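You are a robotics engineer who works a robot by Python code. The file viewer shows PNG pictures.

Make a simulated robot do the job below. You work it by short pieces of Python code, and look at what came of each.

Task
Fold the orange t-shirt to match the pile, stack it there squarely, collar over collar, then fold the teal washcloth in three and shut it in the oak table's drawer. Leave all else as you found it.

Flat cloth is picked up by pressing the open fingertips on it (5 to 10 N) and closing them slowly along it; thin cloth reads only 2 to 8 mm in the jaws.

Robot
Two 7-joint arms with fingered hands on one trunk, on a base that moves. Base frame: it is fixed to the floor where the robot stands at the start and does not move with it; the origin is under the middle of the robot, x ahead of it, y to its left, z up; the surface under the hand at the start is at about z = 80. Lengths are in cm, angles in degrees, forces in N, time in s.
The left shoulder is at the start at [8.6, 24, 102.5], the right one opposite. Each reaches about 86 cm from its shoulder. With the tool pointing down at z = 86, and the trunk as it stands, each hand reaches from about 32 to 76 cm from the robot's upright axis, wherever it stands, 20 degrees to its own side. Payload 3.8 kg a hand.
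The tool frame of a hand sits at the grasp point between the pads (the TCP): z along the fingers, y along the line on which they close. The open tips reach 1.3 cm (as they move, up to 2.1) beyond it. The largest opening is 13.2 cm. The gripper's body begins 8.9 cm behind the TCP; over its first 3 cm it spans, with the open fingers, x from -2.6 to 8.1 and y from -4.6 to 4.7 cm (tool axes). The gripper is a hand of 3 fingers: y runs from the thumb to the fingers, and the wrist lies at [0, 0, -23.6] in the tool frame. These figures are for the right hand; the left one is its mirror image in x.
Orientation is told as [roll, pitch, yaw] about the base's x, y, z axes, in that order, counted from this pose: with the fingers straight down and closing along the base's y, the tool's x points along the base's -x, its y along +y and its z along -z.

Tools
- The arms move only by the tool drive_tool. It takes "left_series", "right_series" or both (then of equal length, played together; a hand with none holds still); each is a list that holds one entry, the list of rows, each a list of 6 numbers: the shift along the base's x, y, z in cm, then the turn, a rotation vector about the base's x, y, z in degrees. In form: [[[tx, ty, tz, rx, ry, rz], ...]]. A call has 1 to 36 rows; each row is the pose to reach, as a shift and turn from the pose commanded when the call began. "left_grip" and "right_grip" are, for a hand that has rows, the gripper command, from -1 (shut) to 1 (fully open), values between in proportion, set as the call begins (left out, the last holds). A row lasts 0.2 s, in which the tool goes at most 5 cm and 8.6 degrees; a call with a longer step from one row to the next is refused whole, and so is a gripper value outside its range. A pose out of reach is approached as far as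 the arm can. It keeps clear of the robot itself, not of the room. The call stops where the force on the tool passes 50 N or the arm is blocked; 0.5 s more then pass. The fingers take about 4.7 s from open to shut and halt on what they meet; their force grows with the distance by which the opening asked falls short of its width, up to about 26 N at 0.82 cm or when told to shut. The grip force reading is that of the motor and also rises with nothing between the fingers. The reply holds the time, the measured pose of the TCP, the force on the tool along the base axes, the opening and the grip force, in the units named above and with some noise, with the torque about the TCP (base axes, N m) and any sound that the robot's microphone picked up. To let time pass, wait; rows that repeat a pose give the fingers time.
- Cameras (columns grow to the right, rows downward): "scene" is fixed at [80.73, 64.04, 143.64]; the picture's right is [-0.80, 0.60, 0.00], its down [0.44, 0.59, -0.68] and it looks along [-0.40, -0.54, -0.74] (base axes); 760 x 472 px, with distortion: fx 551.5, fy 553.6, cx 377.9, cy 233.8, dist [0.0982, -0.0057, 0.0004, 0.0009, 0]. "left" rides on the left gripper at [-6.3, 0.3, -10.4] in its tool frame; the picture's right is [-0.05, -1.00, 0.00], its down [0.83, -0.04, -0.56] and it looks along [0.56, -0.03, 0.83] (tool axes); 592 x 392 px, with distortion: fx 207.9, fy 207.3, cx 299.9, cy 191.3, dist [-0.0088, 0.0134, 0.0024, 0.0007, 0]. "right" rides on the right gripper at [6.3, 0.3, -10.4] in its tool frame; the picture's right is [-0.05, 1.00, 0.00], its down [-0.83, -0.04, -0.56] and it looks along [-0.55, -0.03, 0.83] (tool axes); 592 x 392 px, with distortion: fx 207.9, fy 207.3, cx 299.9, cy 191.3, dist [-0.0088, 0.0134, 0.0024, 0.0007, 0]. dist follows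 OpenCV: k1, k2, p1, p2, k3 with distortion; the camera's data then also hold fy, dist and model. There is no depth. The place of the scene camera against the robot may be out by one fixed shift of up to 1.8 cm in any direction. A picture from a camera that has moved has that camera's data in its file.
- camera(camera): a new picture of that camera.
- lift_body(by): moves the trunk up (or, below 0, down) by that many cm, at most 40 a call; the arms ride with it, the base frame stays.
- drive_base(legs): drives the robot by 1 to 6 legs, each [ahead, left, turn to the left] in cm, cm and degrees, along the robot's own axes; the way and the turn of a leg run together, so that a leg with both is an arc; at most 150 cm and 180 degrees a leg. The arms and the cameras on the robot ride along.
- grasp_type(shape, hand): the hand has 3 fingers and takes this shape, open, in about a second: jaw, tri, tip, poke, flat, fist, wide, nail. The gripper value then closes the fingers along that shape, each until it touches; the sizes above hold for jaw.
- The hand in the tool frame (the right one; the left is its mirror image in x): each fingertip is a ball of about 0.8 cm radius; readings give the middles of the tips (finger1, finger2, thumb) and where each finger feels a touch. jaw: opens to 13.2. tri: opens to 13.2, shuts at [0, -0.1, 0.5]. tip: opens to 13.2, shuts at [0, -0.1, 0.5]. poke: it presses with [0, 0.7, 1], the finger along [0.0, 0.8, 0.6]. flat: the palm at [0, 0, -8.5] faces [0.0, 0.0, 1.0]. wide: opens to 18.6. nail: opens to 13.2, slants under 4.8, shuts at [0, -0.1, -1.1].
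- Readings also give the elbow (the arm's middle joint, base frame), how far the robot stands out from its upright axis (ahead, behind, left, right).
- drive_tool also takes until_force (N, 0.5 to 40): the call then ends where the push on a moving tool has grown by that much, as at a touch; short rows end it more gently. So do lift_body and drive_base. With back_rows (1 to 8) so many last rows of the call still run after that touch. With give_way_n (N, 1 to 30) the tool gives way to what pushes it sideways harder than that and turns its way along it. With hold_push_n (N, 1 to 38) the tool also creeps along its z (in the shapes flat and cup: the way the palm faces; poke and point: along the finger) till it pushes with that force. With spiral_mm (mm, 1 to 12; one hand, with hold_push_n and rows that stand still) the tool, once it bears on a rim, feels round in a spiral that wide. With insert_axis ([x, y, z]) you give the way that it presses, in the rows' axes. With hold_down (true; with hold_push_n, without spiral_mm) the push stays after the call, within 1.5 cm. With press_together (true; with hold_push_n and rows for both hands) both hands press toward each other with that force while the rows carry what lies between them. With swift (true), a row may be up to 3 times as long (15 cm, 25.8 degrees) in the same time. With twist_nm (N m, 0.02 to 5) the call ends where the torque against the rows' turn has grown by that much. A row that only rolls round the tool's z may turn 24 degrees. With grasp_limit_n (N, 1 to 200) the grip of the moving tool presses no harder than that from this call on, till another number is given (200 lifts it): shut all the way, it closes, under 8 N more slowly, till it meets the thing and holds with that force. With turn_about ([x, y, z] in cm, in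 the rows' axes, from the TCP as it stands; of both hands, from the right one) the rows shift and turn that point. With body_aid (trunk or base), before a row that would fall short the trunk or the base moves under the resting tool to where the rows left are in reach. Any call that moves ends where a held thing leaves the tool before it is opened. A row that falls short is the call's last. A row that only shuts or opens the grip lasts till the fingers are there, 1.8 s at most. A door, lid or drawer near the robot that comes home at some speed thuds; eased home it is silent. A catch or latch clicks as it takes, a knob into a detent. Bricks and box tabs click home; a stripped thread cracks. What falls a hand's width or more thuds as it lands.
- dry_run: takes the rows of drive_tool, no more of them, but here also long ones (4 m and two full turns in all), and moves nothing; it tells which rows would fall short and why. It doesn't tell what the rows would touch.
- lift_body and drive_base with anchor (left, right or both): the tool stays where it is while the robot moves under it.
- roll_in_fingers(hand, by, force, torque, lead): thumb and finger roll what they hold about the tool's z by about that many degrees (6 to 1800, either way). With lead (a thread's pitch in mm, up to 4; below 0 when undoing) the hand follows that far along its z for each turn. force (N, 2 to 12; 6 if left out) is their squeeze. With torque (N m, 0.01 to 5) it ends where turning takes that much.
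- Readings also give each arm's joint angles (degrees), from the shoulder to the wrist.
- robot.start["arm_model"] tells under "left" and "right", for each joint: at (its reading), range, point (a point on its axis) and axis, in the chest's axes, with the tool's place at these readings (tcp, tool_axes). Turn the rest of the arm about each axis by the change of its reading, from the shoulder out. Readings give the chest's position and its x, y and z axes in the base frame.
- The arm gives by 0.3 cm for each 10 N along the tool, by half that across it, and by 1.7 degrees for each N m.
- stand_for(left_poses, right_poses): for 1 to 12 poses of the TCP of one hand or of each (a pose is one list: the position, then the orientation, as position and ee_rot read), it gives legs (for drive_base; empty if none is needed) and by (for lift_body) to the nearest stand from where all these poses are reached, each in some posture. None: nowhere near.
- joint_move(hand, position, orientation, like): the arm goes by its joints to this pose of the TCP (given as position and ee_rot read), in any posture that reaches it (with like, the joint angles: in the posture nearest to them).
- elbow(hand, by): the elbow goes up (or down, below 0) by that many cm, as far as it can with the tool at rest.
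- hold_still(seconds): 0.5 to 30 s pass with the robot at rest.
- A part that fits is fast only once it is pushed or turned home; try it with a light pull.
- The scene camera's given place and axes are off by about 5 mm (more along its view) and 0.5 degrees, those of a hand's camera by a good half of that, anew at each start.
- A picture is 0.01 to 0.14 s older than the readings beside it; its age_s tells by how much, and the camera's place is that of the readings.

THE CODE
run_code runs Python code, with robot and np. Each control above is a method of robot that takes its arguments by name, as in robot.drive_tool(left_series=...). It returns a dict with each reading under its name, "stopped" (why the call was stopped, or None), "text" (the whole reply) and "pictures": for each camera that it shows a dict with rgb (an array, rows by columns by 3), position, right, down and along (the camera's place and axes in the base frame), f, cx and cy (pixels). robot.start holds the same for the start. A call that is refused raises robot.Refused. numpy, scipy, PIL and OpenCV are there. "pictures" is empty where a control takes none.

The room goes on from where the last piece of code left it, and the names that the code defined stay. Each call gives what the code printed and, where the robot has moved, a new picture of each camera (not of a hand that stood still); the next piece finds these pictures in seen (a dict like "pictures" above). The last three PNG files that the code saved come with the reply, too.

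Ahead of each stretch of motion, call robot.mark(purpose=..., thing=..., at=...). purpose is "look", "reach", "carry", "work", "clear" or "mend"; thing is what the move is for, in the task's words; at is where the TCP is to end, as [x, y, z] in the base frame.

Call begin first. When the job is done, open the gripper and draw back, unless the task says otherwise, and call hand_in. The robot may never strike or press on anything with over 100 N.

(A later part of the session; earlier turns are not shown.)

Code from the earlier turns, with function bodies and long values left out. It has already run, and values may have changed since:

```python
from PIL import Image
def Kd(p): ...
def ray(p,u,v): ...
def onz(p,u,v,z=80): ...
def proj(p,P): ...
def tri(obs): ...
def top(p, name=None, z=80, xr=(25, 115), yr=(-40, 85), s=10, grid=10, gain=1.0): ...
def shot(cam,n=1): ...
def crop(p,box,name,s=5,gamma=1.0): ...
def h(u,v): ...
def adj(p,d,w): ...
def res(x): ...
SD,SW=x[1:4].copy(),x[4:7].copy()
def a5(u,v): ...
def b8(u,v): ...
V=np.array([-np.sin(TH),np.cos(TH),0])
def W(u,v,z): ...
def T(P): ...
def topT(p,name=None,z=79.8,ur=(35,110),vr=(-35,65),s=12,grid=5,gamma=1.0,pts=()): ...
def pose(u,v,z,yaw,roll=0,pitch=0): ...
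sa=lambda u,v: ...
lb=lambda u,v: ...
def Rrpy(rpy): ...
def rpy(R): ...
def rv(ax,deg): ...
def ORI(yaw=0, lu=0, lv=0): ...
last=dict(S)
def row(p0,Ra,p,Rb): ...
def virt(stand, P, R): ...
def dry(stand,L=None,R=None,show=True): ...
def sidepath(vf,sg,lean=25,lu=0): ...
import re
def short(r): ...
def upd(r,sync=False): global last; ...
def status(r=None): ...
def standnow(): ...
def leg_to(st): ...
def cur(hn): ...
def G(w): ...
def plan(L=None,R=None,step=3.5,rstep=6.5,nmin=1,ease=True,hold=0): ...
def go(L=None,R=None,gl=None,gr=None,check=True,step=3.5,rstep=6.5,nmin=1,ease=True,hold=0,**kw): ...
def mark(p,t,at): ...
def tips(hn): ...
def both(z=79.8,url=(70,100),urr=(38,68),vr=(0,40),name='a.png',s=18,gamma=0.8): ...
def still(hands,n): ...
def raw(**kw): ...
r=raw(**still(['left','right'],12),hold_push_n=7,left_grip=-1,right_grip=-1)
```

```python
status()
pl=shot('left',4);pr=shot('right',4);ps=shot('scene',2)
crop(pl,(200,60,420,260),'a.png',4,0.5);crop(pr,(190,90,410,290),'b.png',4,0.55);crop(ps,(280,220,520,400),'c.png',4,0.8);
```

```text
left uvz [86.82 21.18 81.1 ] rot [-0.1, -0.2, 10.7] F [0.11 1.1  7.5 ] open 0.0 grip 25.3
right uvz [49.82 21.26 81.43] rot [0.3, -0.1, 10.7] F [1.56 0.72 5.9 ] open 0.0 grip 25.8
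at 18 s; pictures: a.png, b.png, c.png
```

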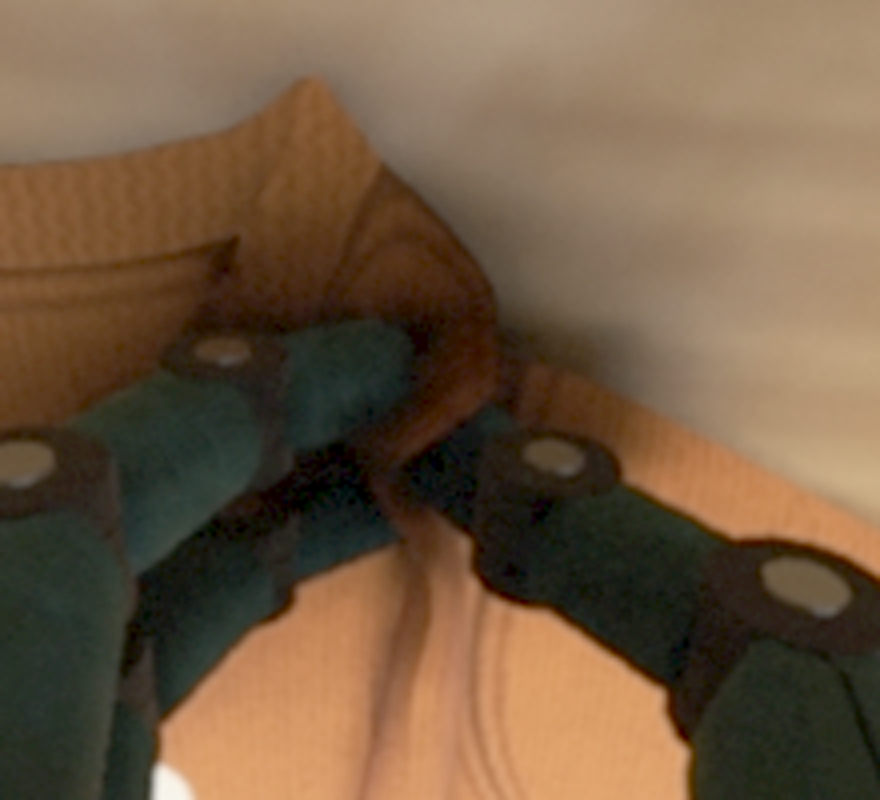

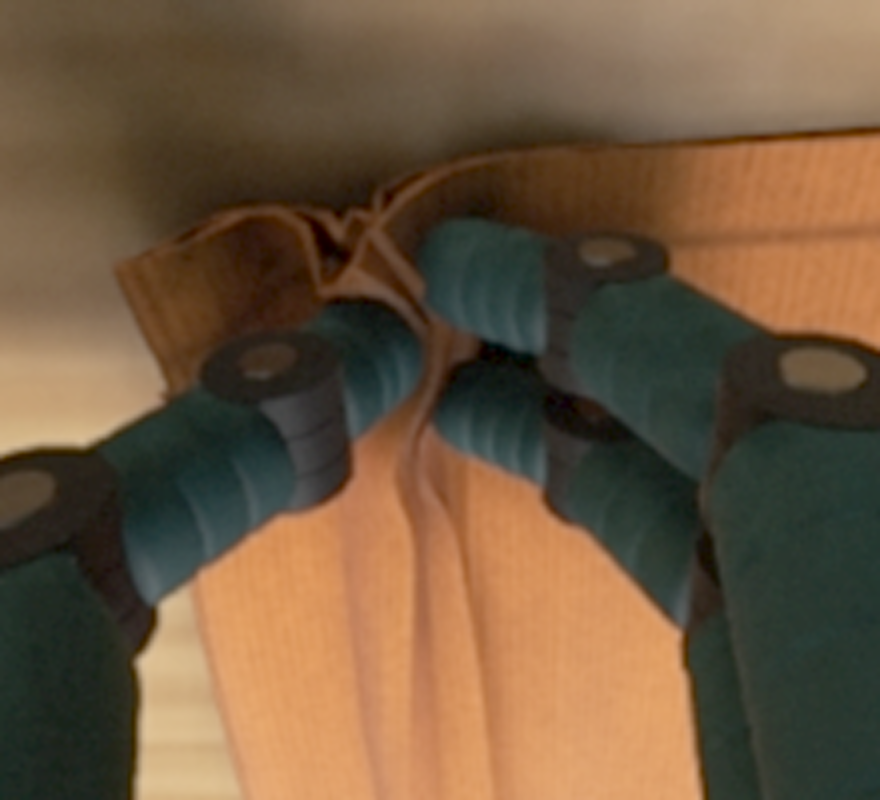

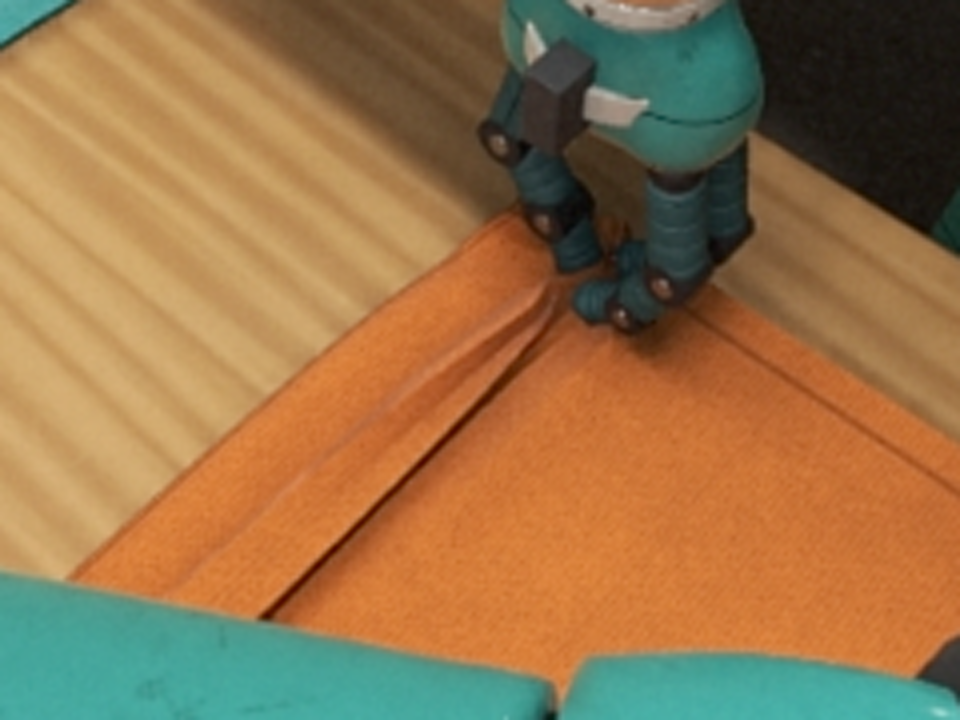

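```python
mark('work','orange t-shirt',W(86.5,38,97))
r=go(L=[(W(86.9,22.2,84),ORI(0)),(W(86.9,28,89),ORI(0))],R=[(W(49.7,22.2,84),ORI(0)),(W(49.7,27.5,88),ORI(0))],step=2.0)
```

```text
left uvz [86.87 28.02 88.56] rot [0.0, 0.0, 10.7] F [-0.41 -0.02 -0.2 ] open 0.0 grip 25.8
right uvz [49.68 27.38 87.67] rot [-0.2, 0.0, 10.6] F [ 0.98  0.32 -0.3 ] open 0.0 grip 26.1
  > left joints allow a turn about the tool's z of: [140.0, -200.0]
  > right joints allow a turn about the tool's z of: [190.0, -170.0]
at 20 s; pictures: scene, right, left
```

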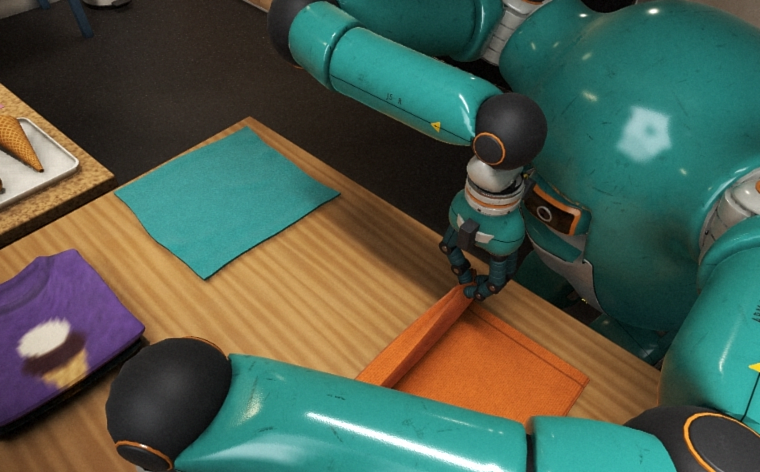

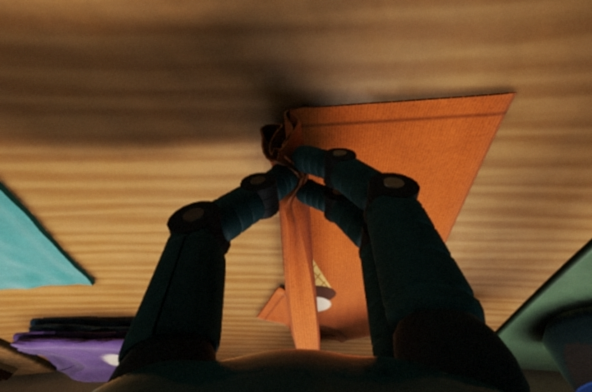

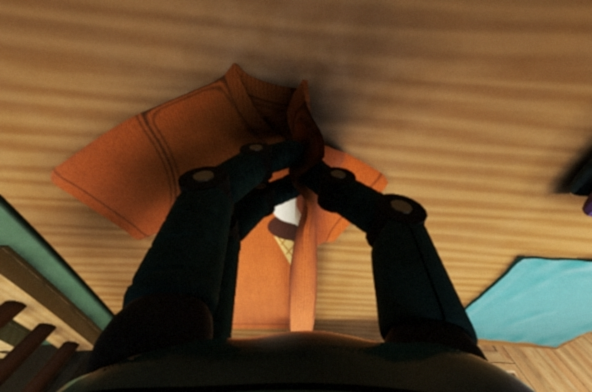

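```python
r=go(L=[(W(86.8,37.5,97),ORI(0))],R=[(W(49.9,34.5,94),ORI(0))],step=2.0)
pl=shot('left',2);pr=shot('right',2)
crop(pl,(150,60,450,350),'a.png',3,0.6);crop(pr,(150,90,450,370),'b.png',3,0.6);
```

```text
left uvz [86.86 37.57 97.03] rot [0.0, 0.0, 10.8] F [-0.49  0.09 -0.1 ] open 0.0 grip 26.4
right uvz [49.88 34.53 94.02] rot [0.0, 0.4, 10.7] F [ 0.68  0.38 -0.4 ] open 0.0 grip 25.6
  > left joints allow a turn about the tool's z of: [140.0, -210.0]
  > right joints allow a turn about the tool's z of: [180.0, -180.0]
at 23 s; pictures: scene, right, left, a.png, b.png
```

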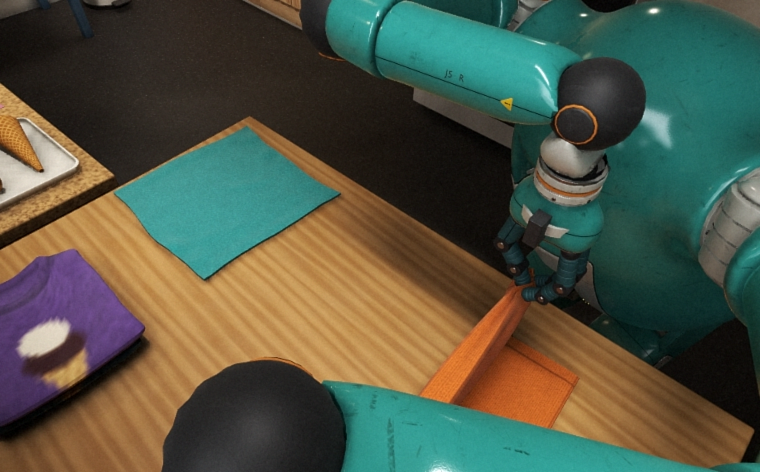

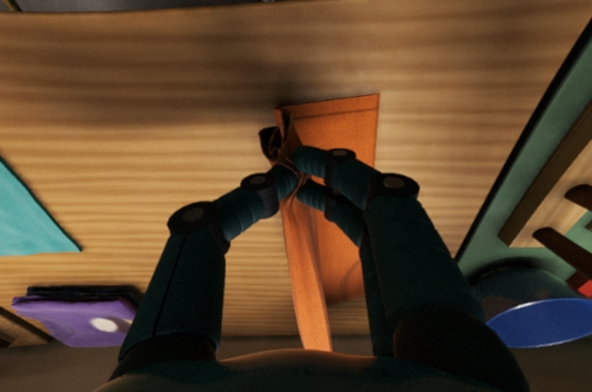

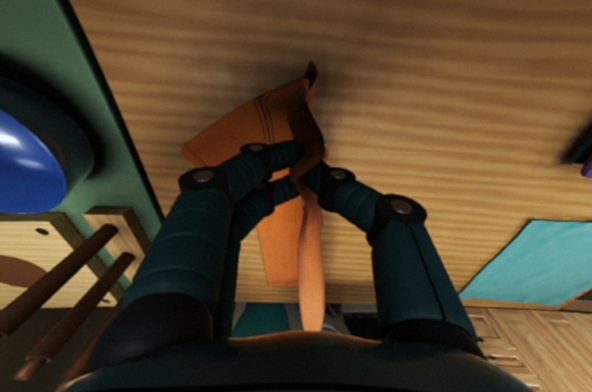

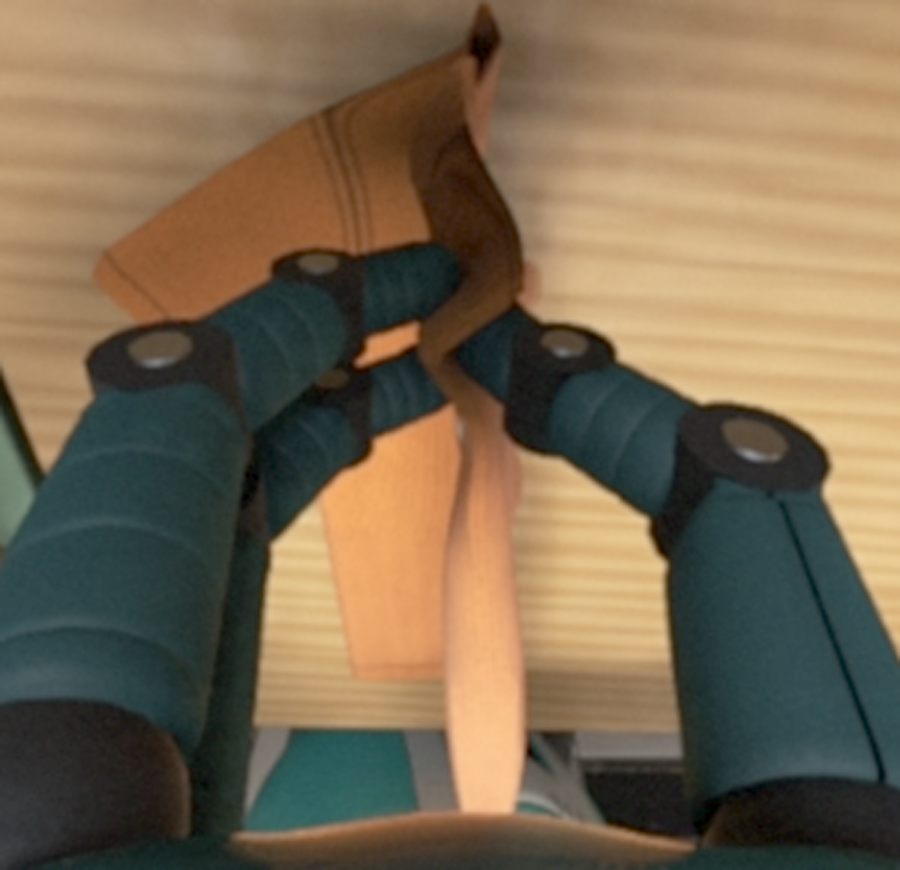

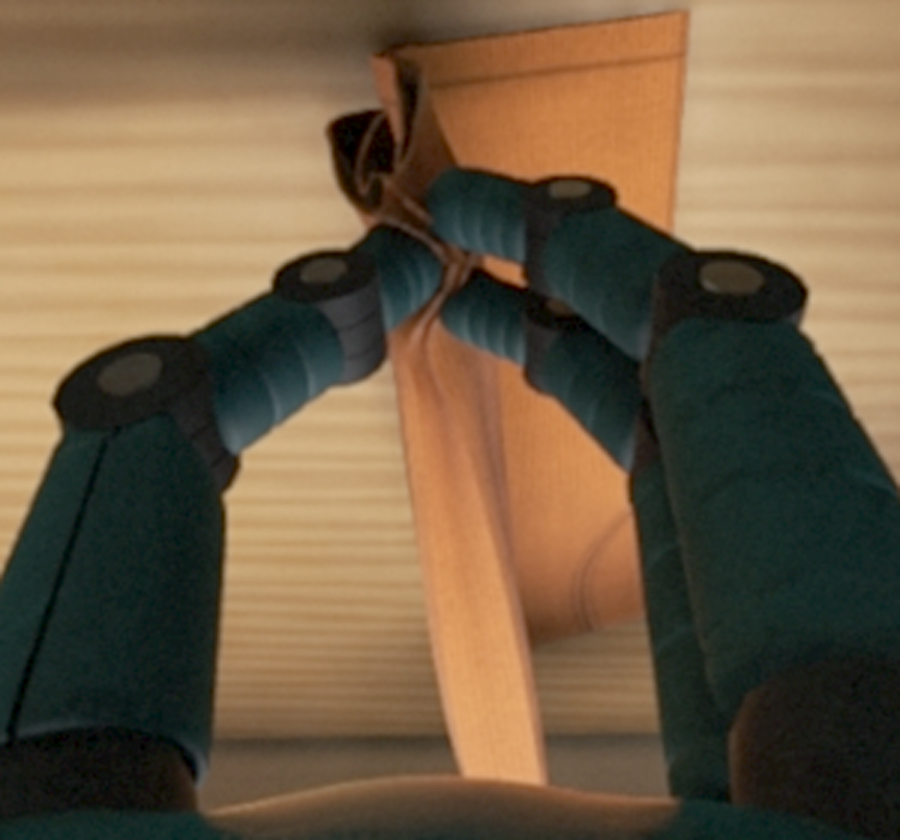

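```python
def SC(p): return adj(p,SD,SW)
print('hem L scene',T(onz(SC(seen['scene']),578,377,79.9)),'right cam',T(onz(pr,379,94,79.9)))
print('sleeve L',T(onz(pl,181,149,79.9)),'hemL',T(onz(pl,267.5,285,79.9)),'sleeve R tip',T(onz(pl,327,152,79.9)),T(onz(pl,327,152,81)))
```

```text
hem L scene [47.69 43.05 79.9 ] right cam [47.61 43.2  79.9 ]
sleeve L [81.03 54.09 79.9 ] hemL [48.61 42.99 79.9 ] sleeve R tip [81.65 33.52 79.9 ] [82.11 33.7  81.  ]
at 23 s; pictures: none, as the robot has not moved
```

```python
mark('work','orange t-shirt',W(86.6,18,82.2))
def Lp(lean,lu): return [(W(86.8,36.6,98.4),ORI(0)),(W(86.8,34,96),ORI(0,0,-0.1*lean)),(W(86.7,28,89.7),ORI(0,lu*.4,-0.45*lean)),(W(86.6,22,84.2),ORI(0,lu*.8,-0.85*lean)),(W(86.6,18,82.2),ORI(0,lu,-lean))]
def Rp(lean): return [(W(50,33.6,94.8),ORI(0)),(W(49.9,31.2,92.5),ORI(0,0,-0.1*lean)),(W(49.7,26.6,87.9),ORI(0,0,-0.45*lean)),(W(49.5,21.7,84),ORI(0,0,-0.85*lean)),(W(49.5,18,82.4),ORI(0,0,-lean))]
for lean,lu in[(20,0),(20,-6),(15,0),(15,-6),(10,-6)]:
    print(lean,lu,short(robot.dry_run(**plan(Lp(lean,lu)+[(W(86.6,15.5,84.5),ORI(0,lu,-lean))],Rp(lean)+[(W(49.5,15.5,84.5),ORI(0,0,-lean))],step=1.6))))
```

```text
20 0 left: row 19, 20, 21, 22, 23 (row 19: the arm is stretched; short by 0.7 cm and 0.0 degrees
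20 -6 left: row 22, 23 (row 22: the arm is stretched; short by 0.6 cm and 0.0 degrees
15 0 left: row 21, 22, 23 (row 21: the arm is stretched; short by 0.7 cm and 0.0 degrees
15 -6 OK
10 -6 OK
at 23 s; pictures: scene
```

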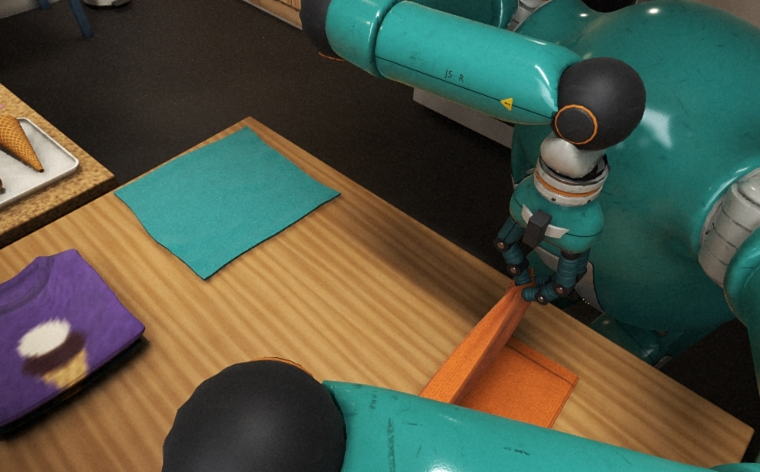

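```python
r=go(Lp(16,-7),Rp(16),step=1.6)
pl=shot('left',2);pr=shot('right',2)
crop(pl,(100,40,450,350),'a.png',3,0.6);crop(pr,(150,90,500,370),'b.png',3,0.6);
```

```text
left uvz [86.51 18.   82.16] rot [15.9, -6.7, 9.7] F [-0.63 -0.09  0.2 ] open 0.0 grip 26.0
right uvz [49.51 18.06 82.42] rot [15.8, -0.1, 10.9] F [1.05 0.72 0.7 ] open 0.0 grip 26.1
  > left joints allow a turn about the tool's z of: [140.0, -200.0]
  > right joints allow a turn about the tool's z of: [190.0, -150.0]
at 27 s; pictures: scene, right, left, a.png, b.png
```

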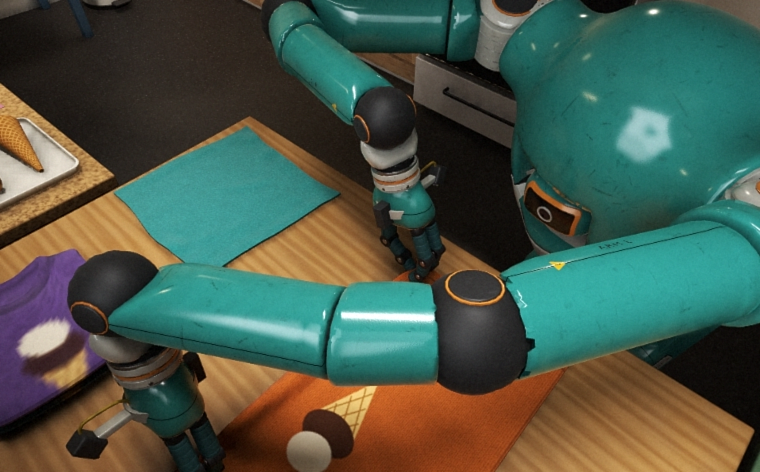

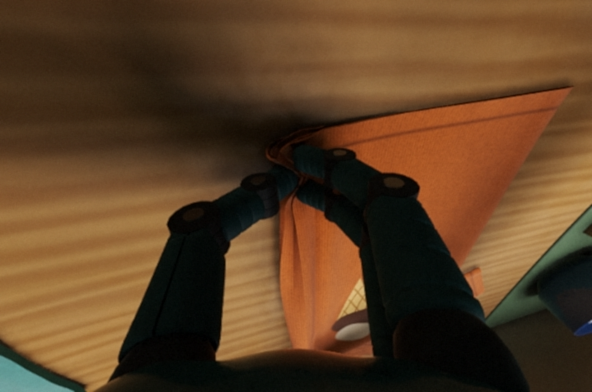

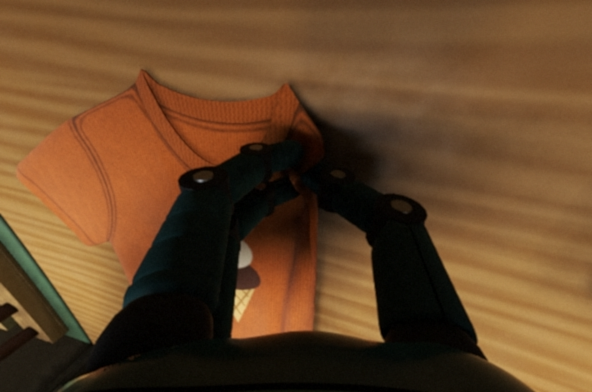

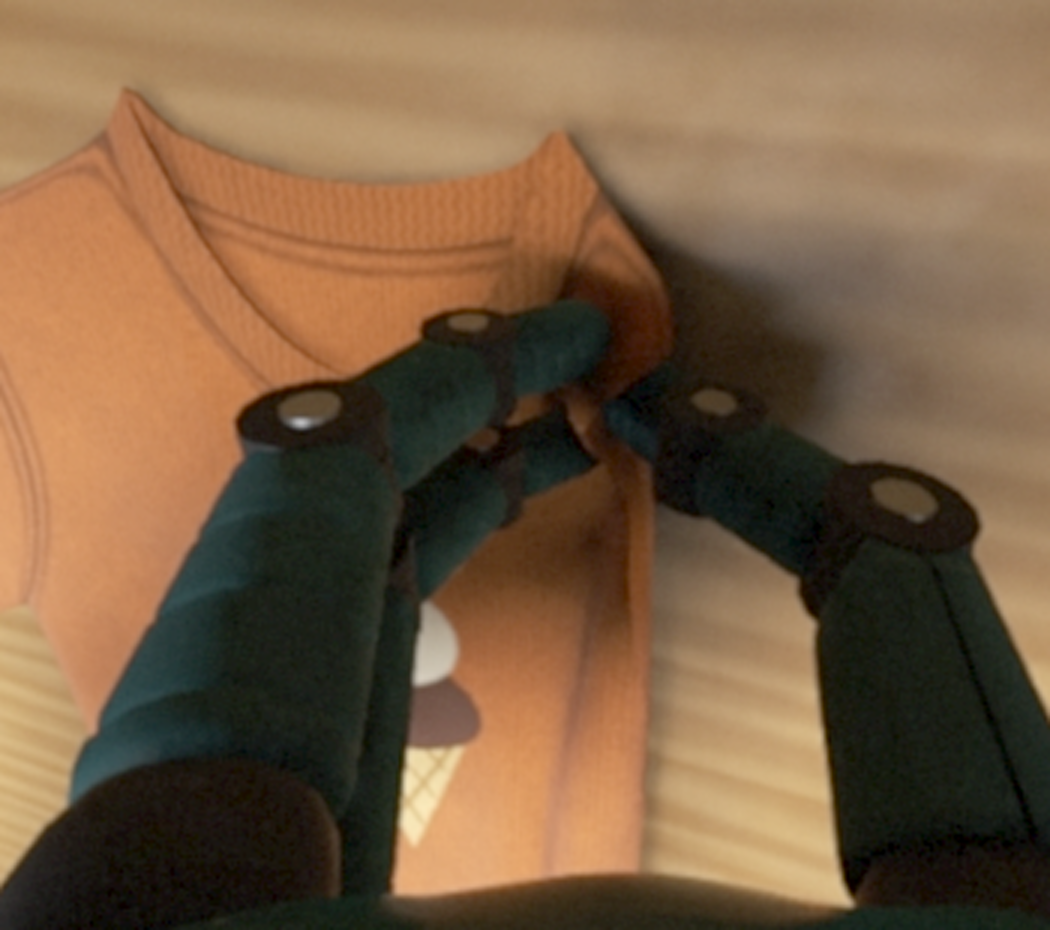

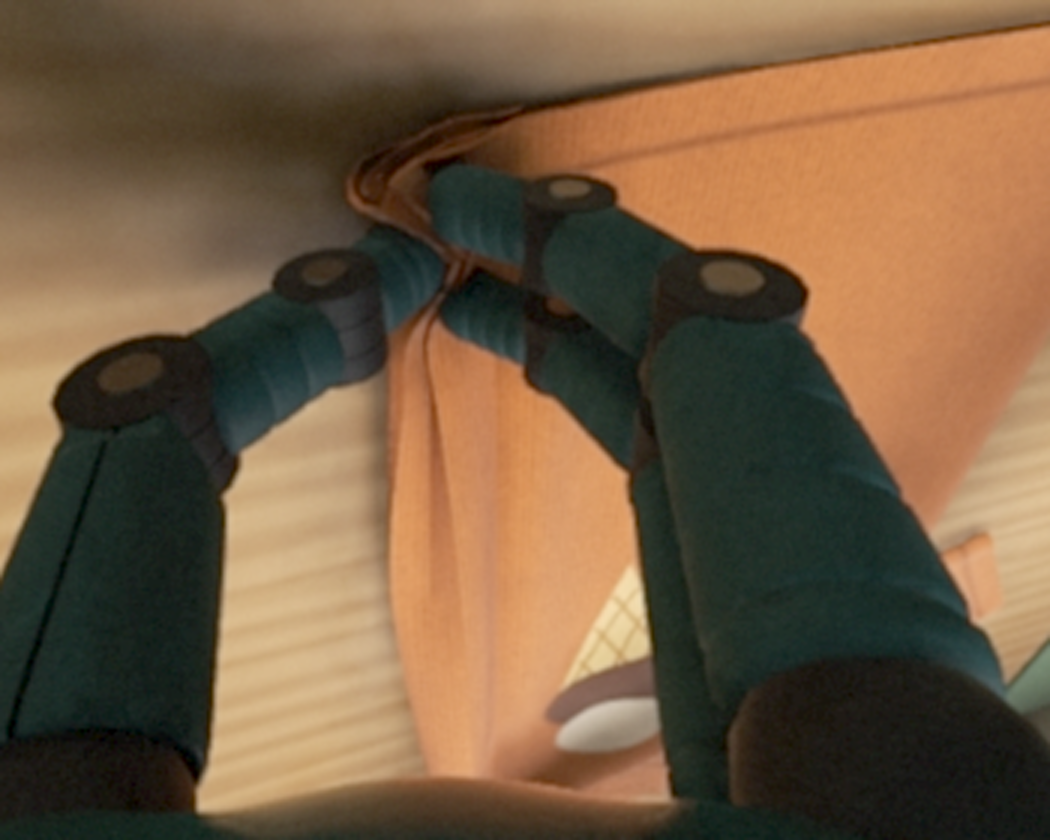

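```python
mark('clear','orange t-shirt',W(86.4,15.6,84))
r=go(L=[(W(86.4,15.6,83.2),ORI(0,-8,-15))],R=[(W(49.5,15.6,83.4),ORI(0,0,-15))],gl=4.6,gr=4.6,nmin=8,ease=False)
if r:
    pl=shot('left');pr=shot('right')
    crop(pl,(100,40,450,350),'a.png',2,0.6);crop(pr,(150,90,500,370),'b.png',2,0.6);
```

```text
left uvz [86.47 15.54 83.2 ] rot [15.5, -7.8, 9.8] F [-0.12 -0.08 -0.1 ] open 4.7 grip 0.1
right uvz [49.58 15.52 83.4 ] rot [15.4, -0.5, 10.4] F [ 0.57  0.3  -0.2 ] open 4.58 grip 0.0
  > left joints allow a turn about the tool's z of: [140.0, -200.0]
  > right joints allow a turn about the tool's z of: [190.0, -150.0]
at 29 s; pictures: scene, right, left, a.png, b.png
```

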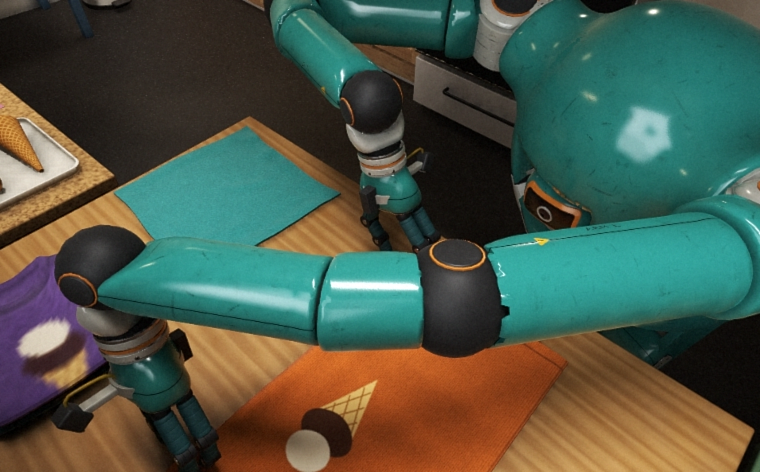

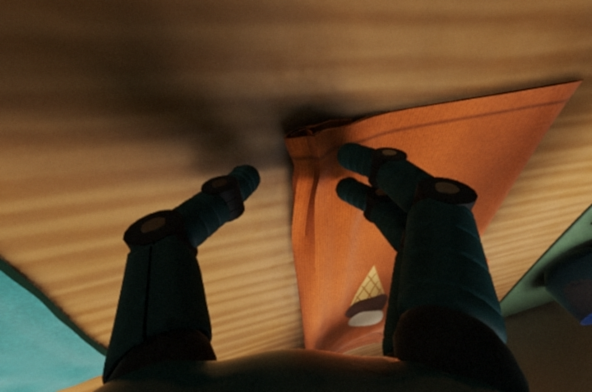

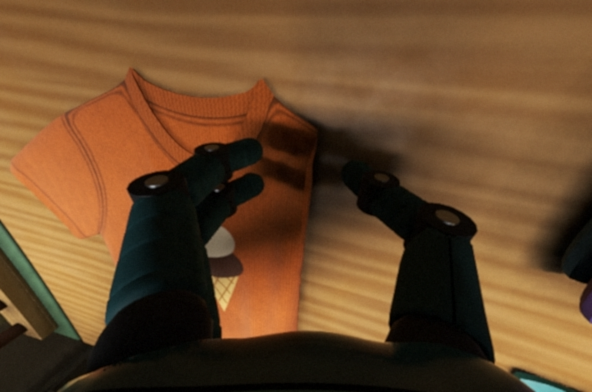

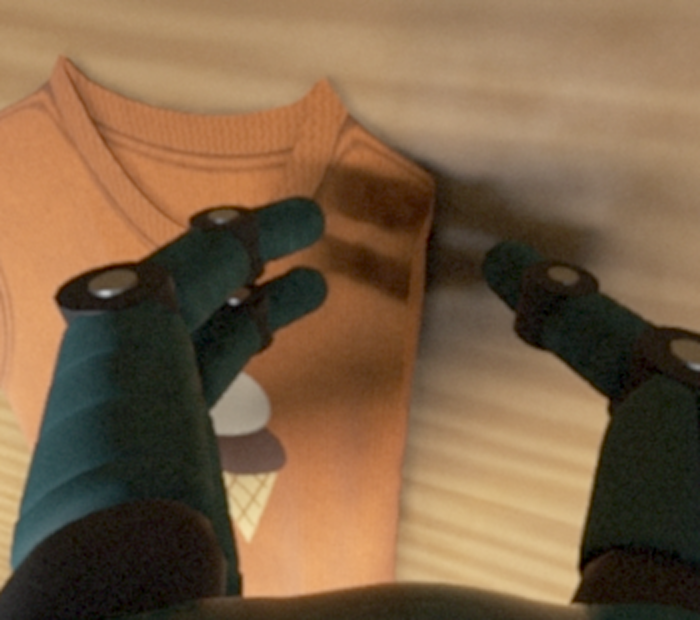

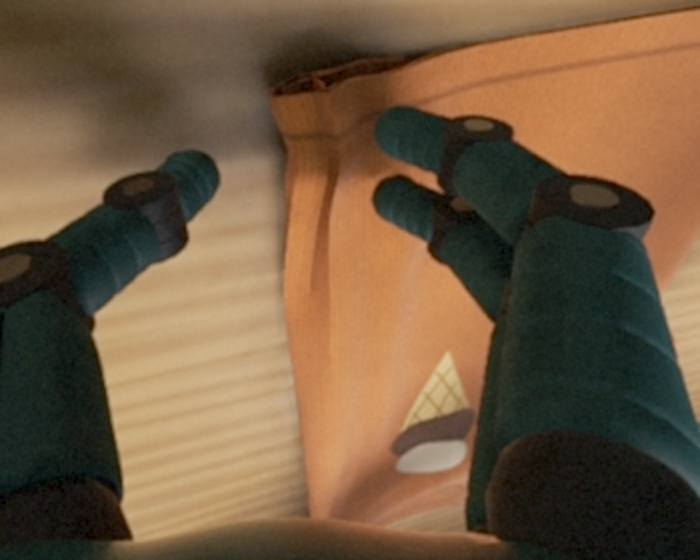

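```python
mark('reach','orange t-shirt',W(86.8,35,82))
r=go(L=[(W(86.5,18,87.5),ORI(0,-6,-10)),(W(86.7,27,90),ORI(0,-2,-3)),(W(86.8,34,88),ORI(0))],R=[(W(49.6,18,87.5),ORI(0,0,-10)),(W(49.7,27,90),ORI(0,0,-3)),(W(49.8,34,88),ORI(0))])
def both(z=80.2,url=(62,97),urr=(42,77),vr=(10,56),name='a.png',s=16,gamma=0.8,n=2):
    global pl,pr
    pl=shot('left',n);pr=shot('right',n)
    a=topT(pl,None,z=z,ur=url,vr=vr,s=s,gamma=gamma,pts=[t[:2] for t in tips('left')])
    b=topT(pr,None,z=z,ur=urr,vr=vr,s=s,gamma=gamma,pts=[t[:2] for t in tips('right')])
    Image.fromarray(np.vstack([a,b])).save(name)
both()
```

```text
left uvz [86.79 34.05 88.04] rot [-0.2, -0.1, 10.6] F [ 0.47 -0.19  0.  ] open 4.7 grip 0.1
right uvz [49.66 34.04 87.98] rot [-0.5, 0.5, 10.8] F [ 0.45 -0.29 -0.5 ] open 4.58 grip 0.1
  > left joints allow a turn about the tool's z of: [140.0, -200.0]
  > right joints allow a turn about the tool's z of: [180.0, -180.0]
at 31 s; pictures: scene, right, left, a.png
```

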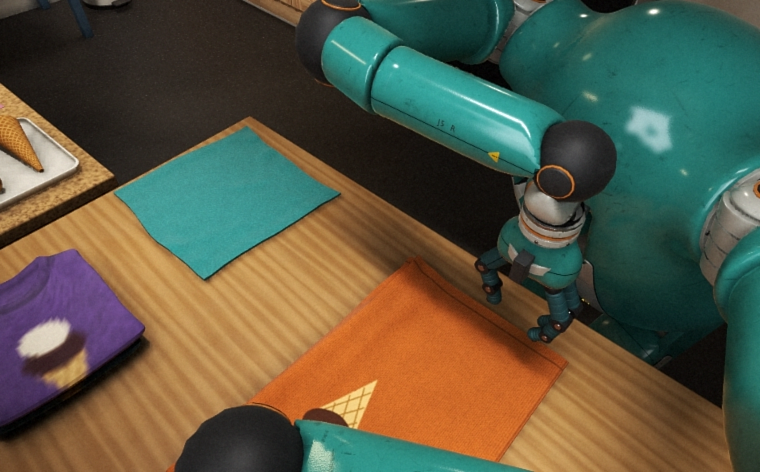

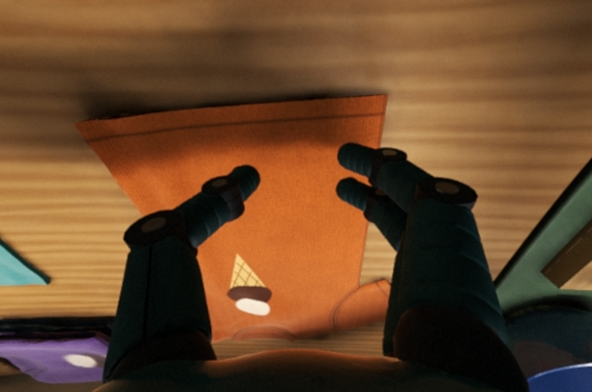

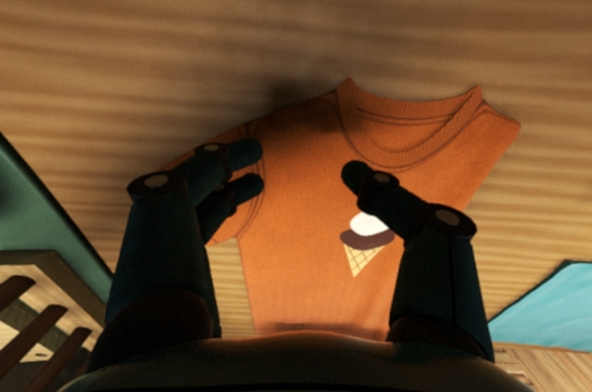

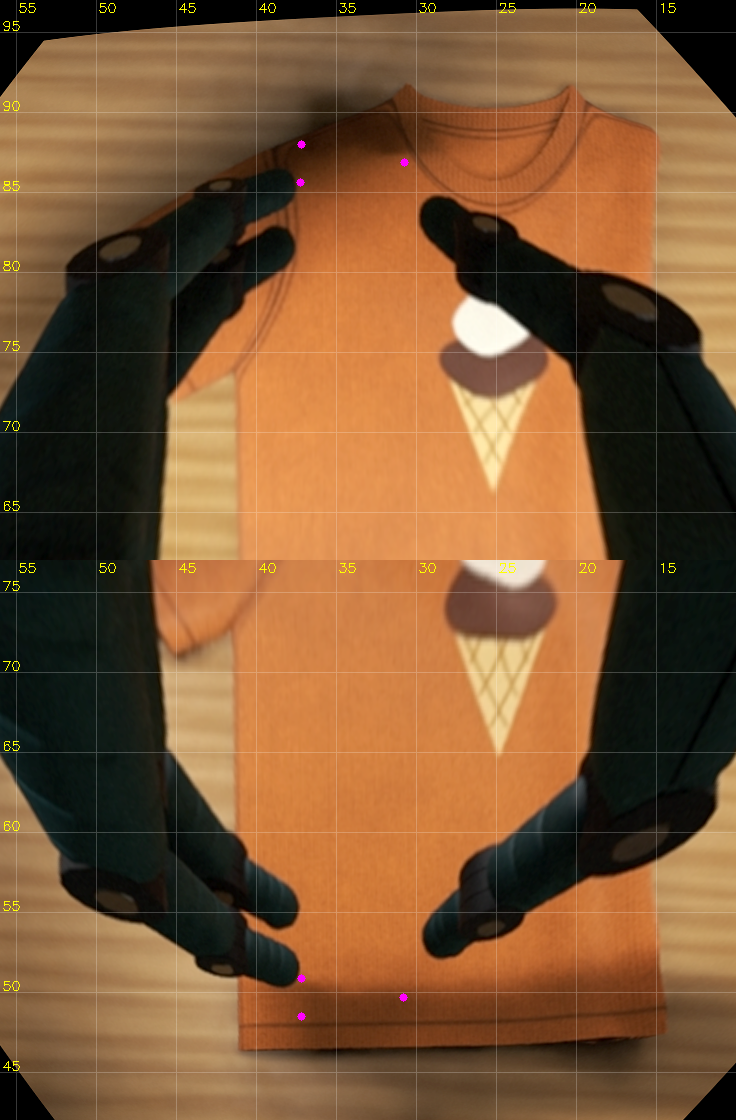

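```python
r=go(L=[(W(85.5,34.4,81.7),ORI(0))],R=[(W(49.4,34.1,81.9),ORI(0))],step=2.0)
r=raw(**still(['left','right'],5),hold_push_n=7)
mark('work','orange t-shirt',W(85.5,32,81))
rows=[list(map(float,np.r_[-V*min(2.4,0.27*(i+1)),0,0,0])) for i in range(11)]
r=raw(left_series=[rows],right_series=[rows],hold_push_n=7,left_grip=-1,right_grip=-1)
both()
```

```text
left uvz [85.51 34.35 81.7 ] rot [-0.1, -0.1, 10.6] F [-0.1   0.02 -0.1 ] open 4.7 grip 0.0
right uvz [49.49 34.06 81.85] rot [0.3, -0.3, 10.8] F [ 0.06  0.29 -0.2 ] open 4.58 grip 0.0
  > left joints allow a turn about the tool's z of: [140.0, -200.0]
  > right joints allow a turn about the tool's z of: [180.0, -180.0]
left uvz [85.52 34.4  81.16] rot [0.1, -0.1, 10.6] F [-0.05  0.82  7.5 ] open 4.64 grip 0.0
right uvz [49.46 34.17 81.42] rot [0.7, -0.4, 10.7] F [ 0.99 -0.7   7.2 ] open 4.51 grip 0.1
left uvz [85.5  31.93 81.24] rot [0.0, -0.3, 10.6] F [-0.24  0.35  6.1 ] open 0.0 grip 25.9
right uvz [49.47 31.78 81.5 ] rot [0.6, -0.5, 10.8] F [0.53 1.73 7.9 ] open 0.0 grip 26.1
at 37 s; pictures: scene, right, left, a.png
```

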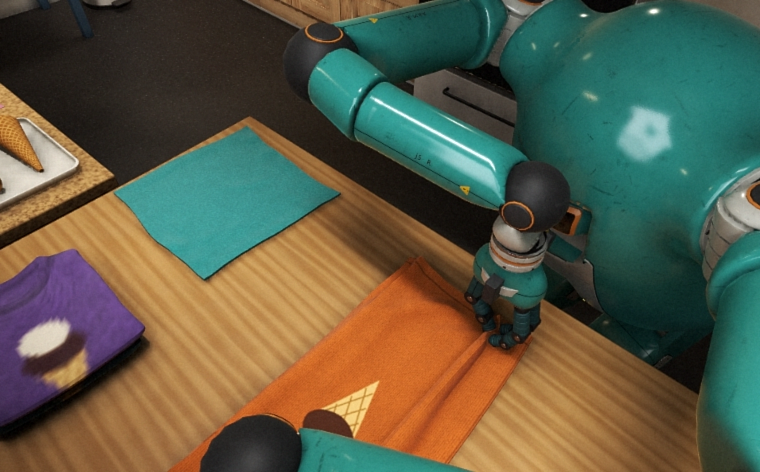

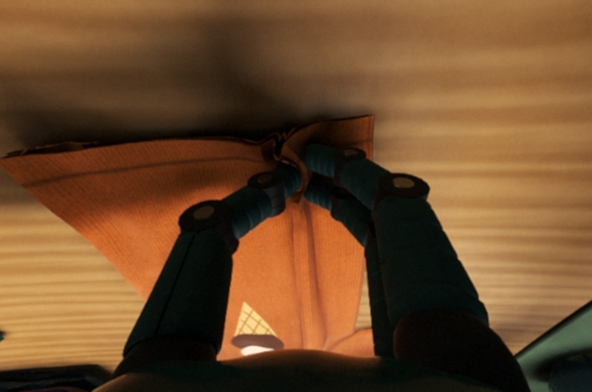

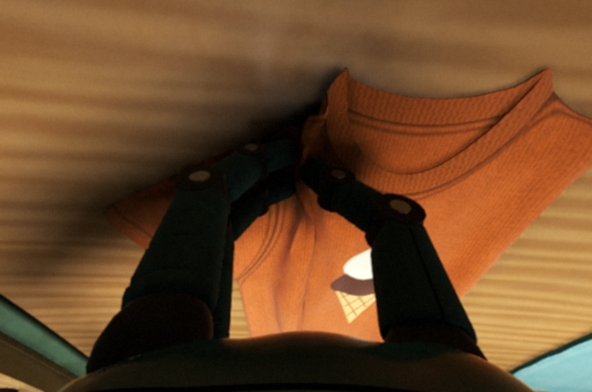

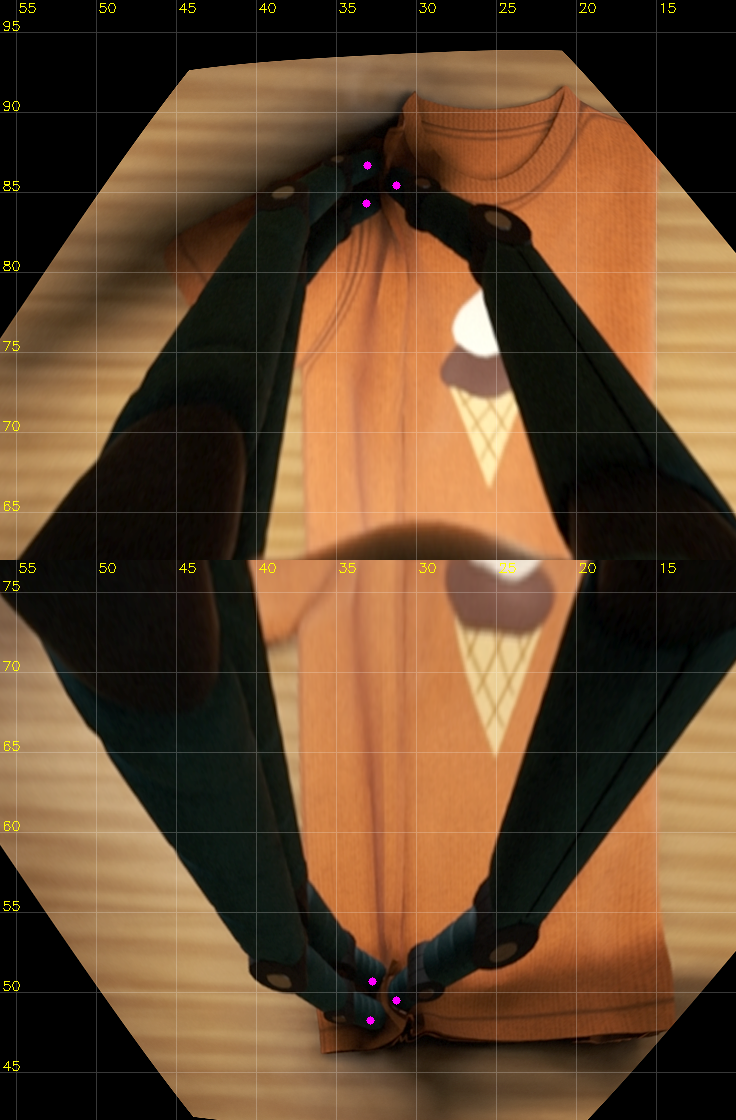

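```python
mark('work','orange t-shirt',W(85.3,17,96))
r=go(L=[(W(85.6,30,83.4),ORI(0)),(W(85.6,25,88.3),ORI(0)),(W(85.5,21,92.4),ORI(0))],R=[(W(49.4,30,83.4),ORI(0)),(W(49.4,26,87.2),ORI(0)),(W(49.5,23.3,89.8),ORI(0))],step=1.8)
both(vr=(0,46))
```

```text
left uvz [85.47 20.99 92.07] rot [0.1, -0.1, 10.7] F [-0.63 -0.09 -0.4 ] open 0.0 grip 25.9
right uvz [49.49 23.19 89.5 ] rot [-0.3, 0.3, 10.3] F [ 0.8  -0.05 -0.3 ] open 0.0 grip 25.7
  > left joints allow a turn about the tool's z of: [140.0, -200.0]
  > right joints allow a turn about the tool's z of: [190.0, -170.0]
at 40 s; pictures: scene, right, left, a.png
```

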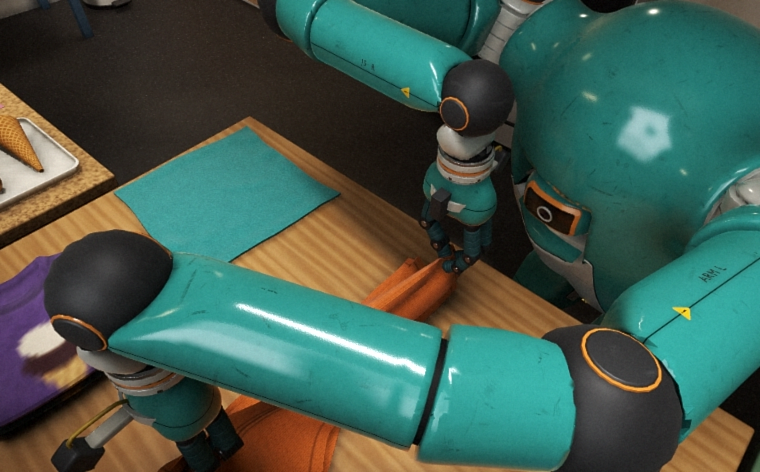

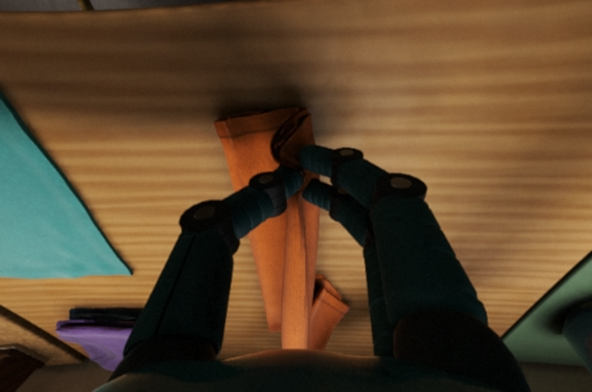

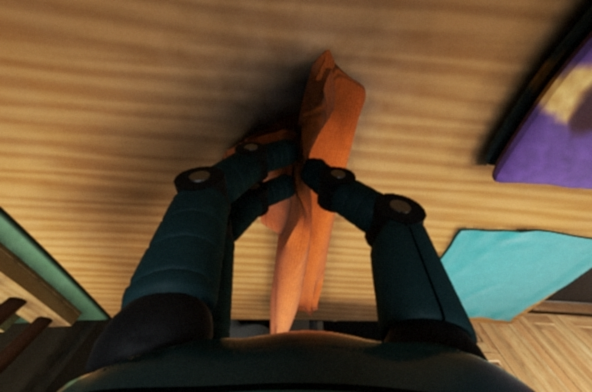

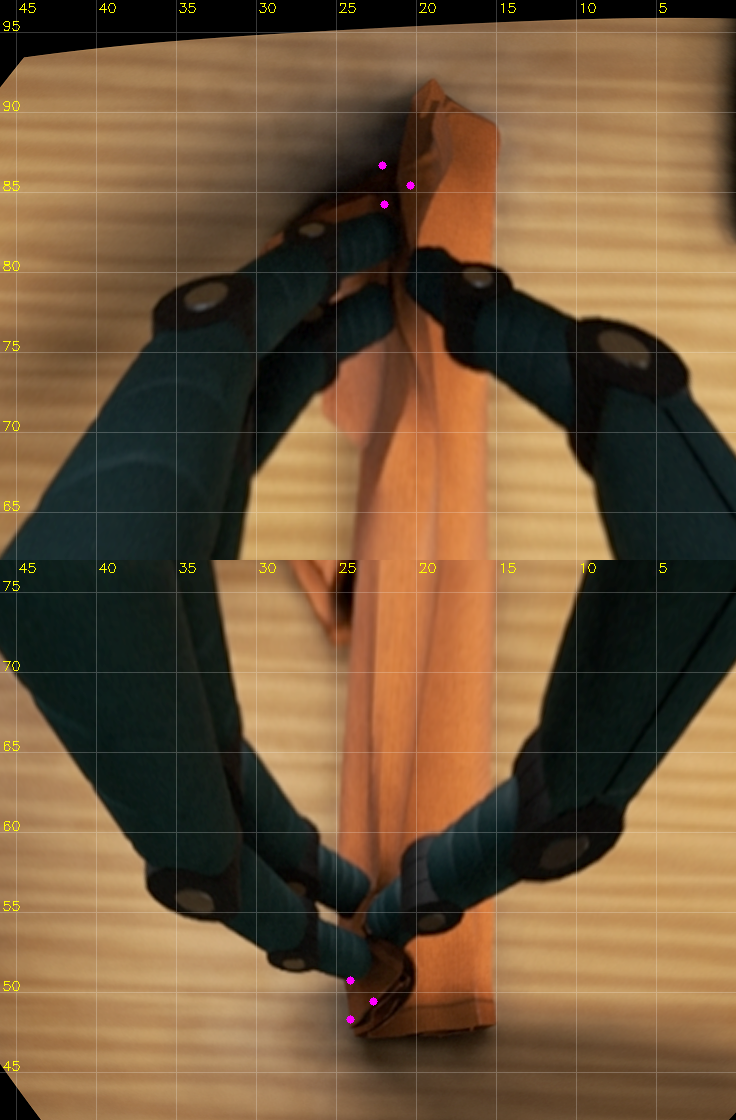

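```python
r=go(L=[(W(85.2,17.3,96.3),ORI(0))],R=[(W(49.7,21.3,91.6),ORI(0))],step=1.5)
pl=shot('left',3);pr=shot('right',3);ps=shot('scene',2)
crop(pl,(180,30,420,340),'a.png',3,0.55);crop(pr,(200,90,420,370),'b.png',3,0.55);crop(ps,(130,230,520,472),'c.png',3,0.8);
```

```text
left uvz [85.22 17.39 96.29] rot [-0.2, 0.2, 10.8] F [-0.36  0.27 -0.5 ] open 0.0 grip 26.2
right uvz [49.67 21.31 91.6 ] rot [0.0, 0.0, 10.8] F [ 0.55 -0.31 -0.7 ] open 0.0 grip 25.7
  > left joints allow a turn about the tool's z of: [140.0, -200.0]
  > right joints allow a turn about the tool's z of: [190.0, -170.0]
at 42 s; pictures: scene, right, left, a.png, b.png, c.png
```

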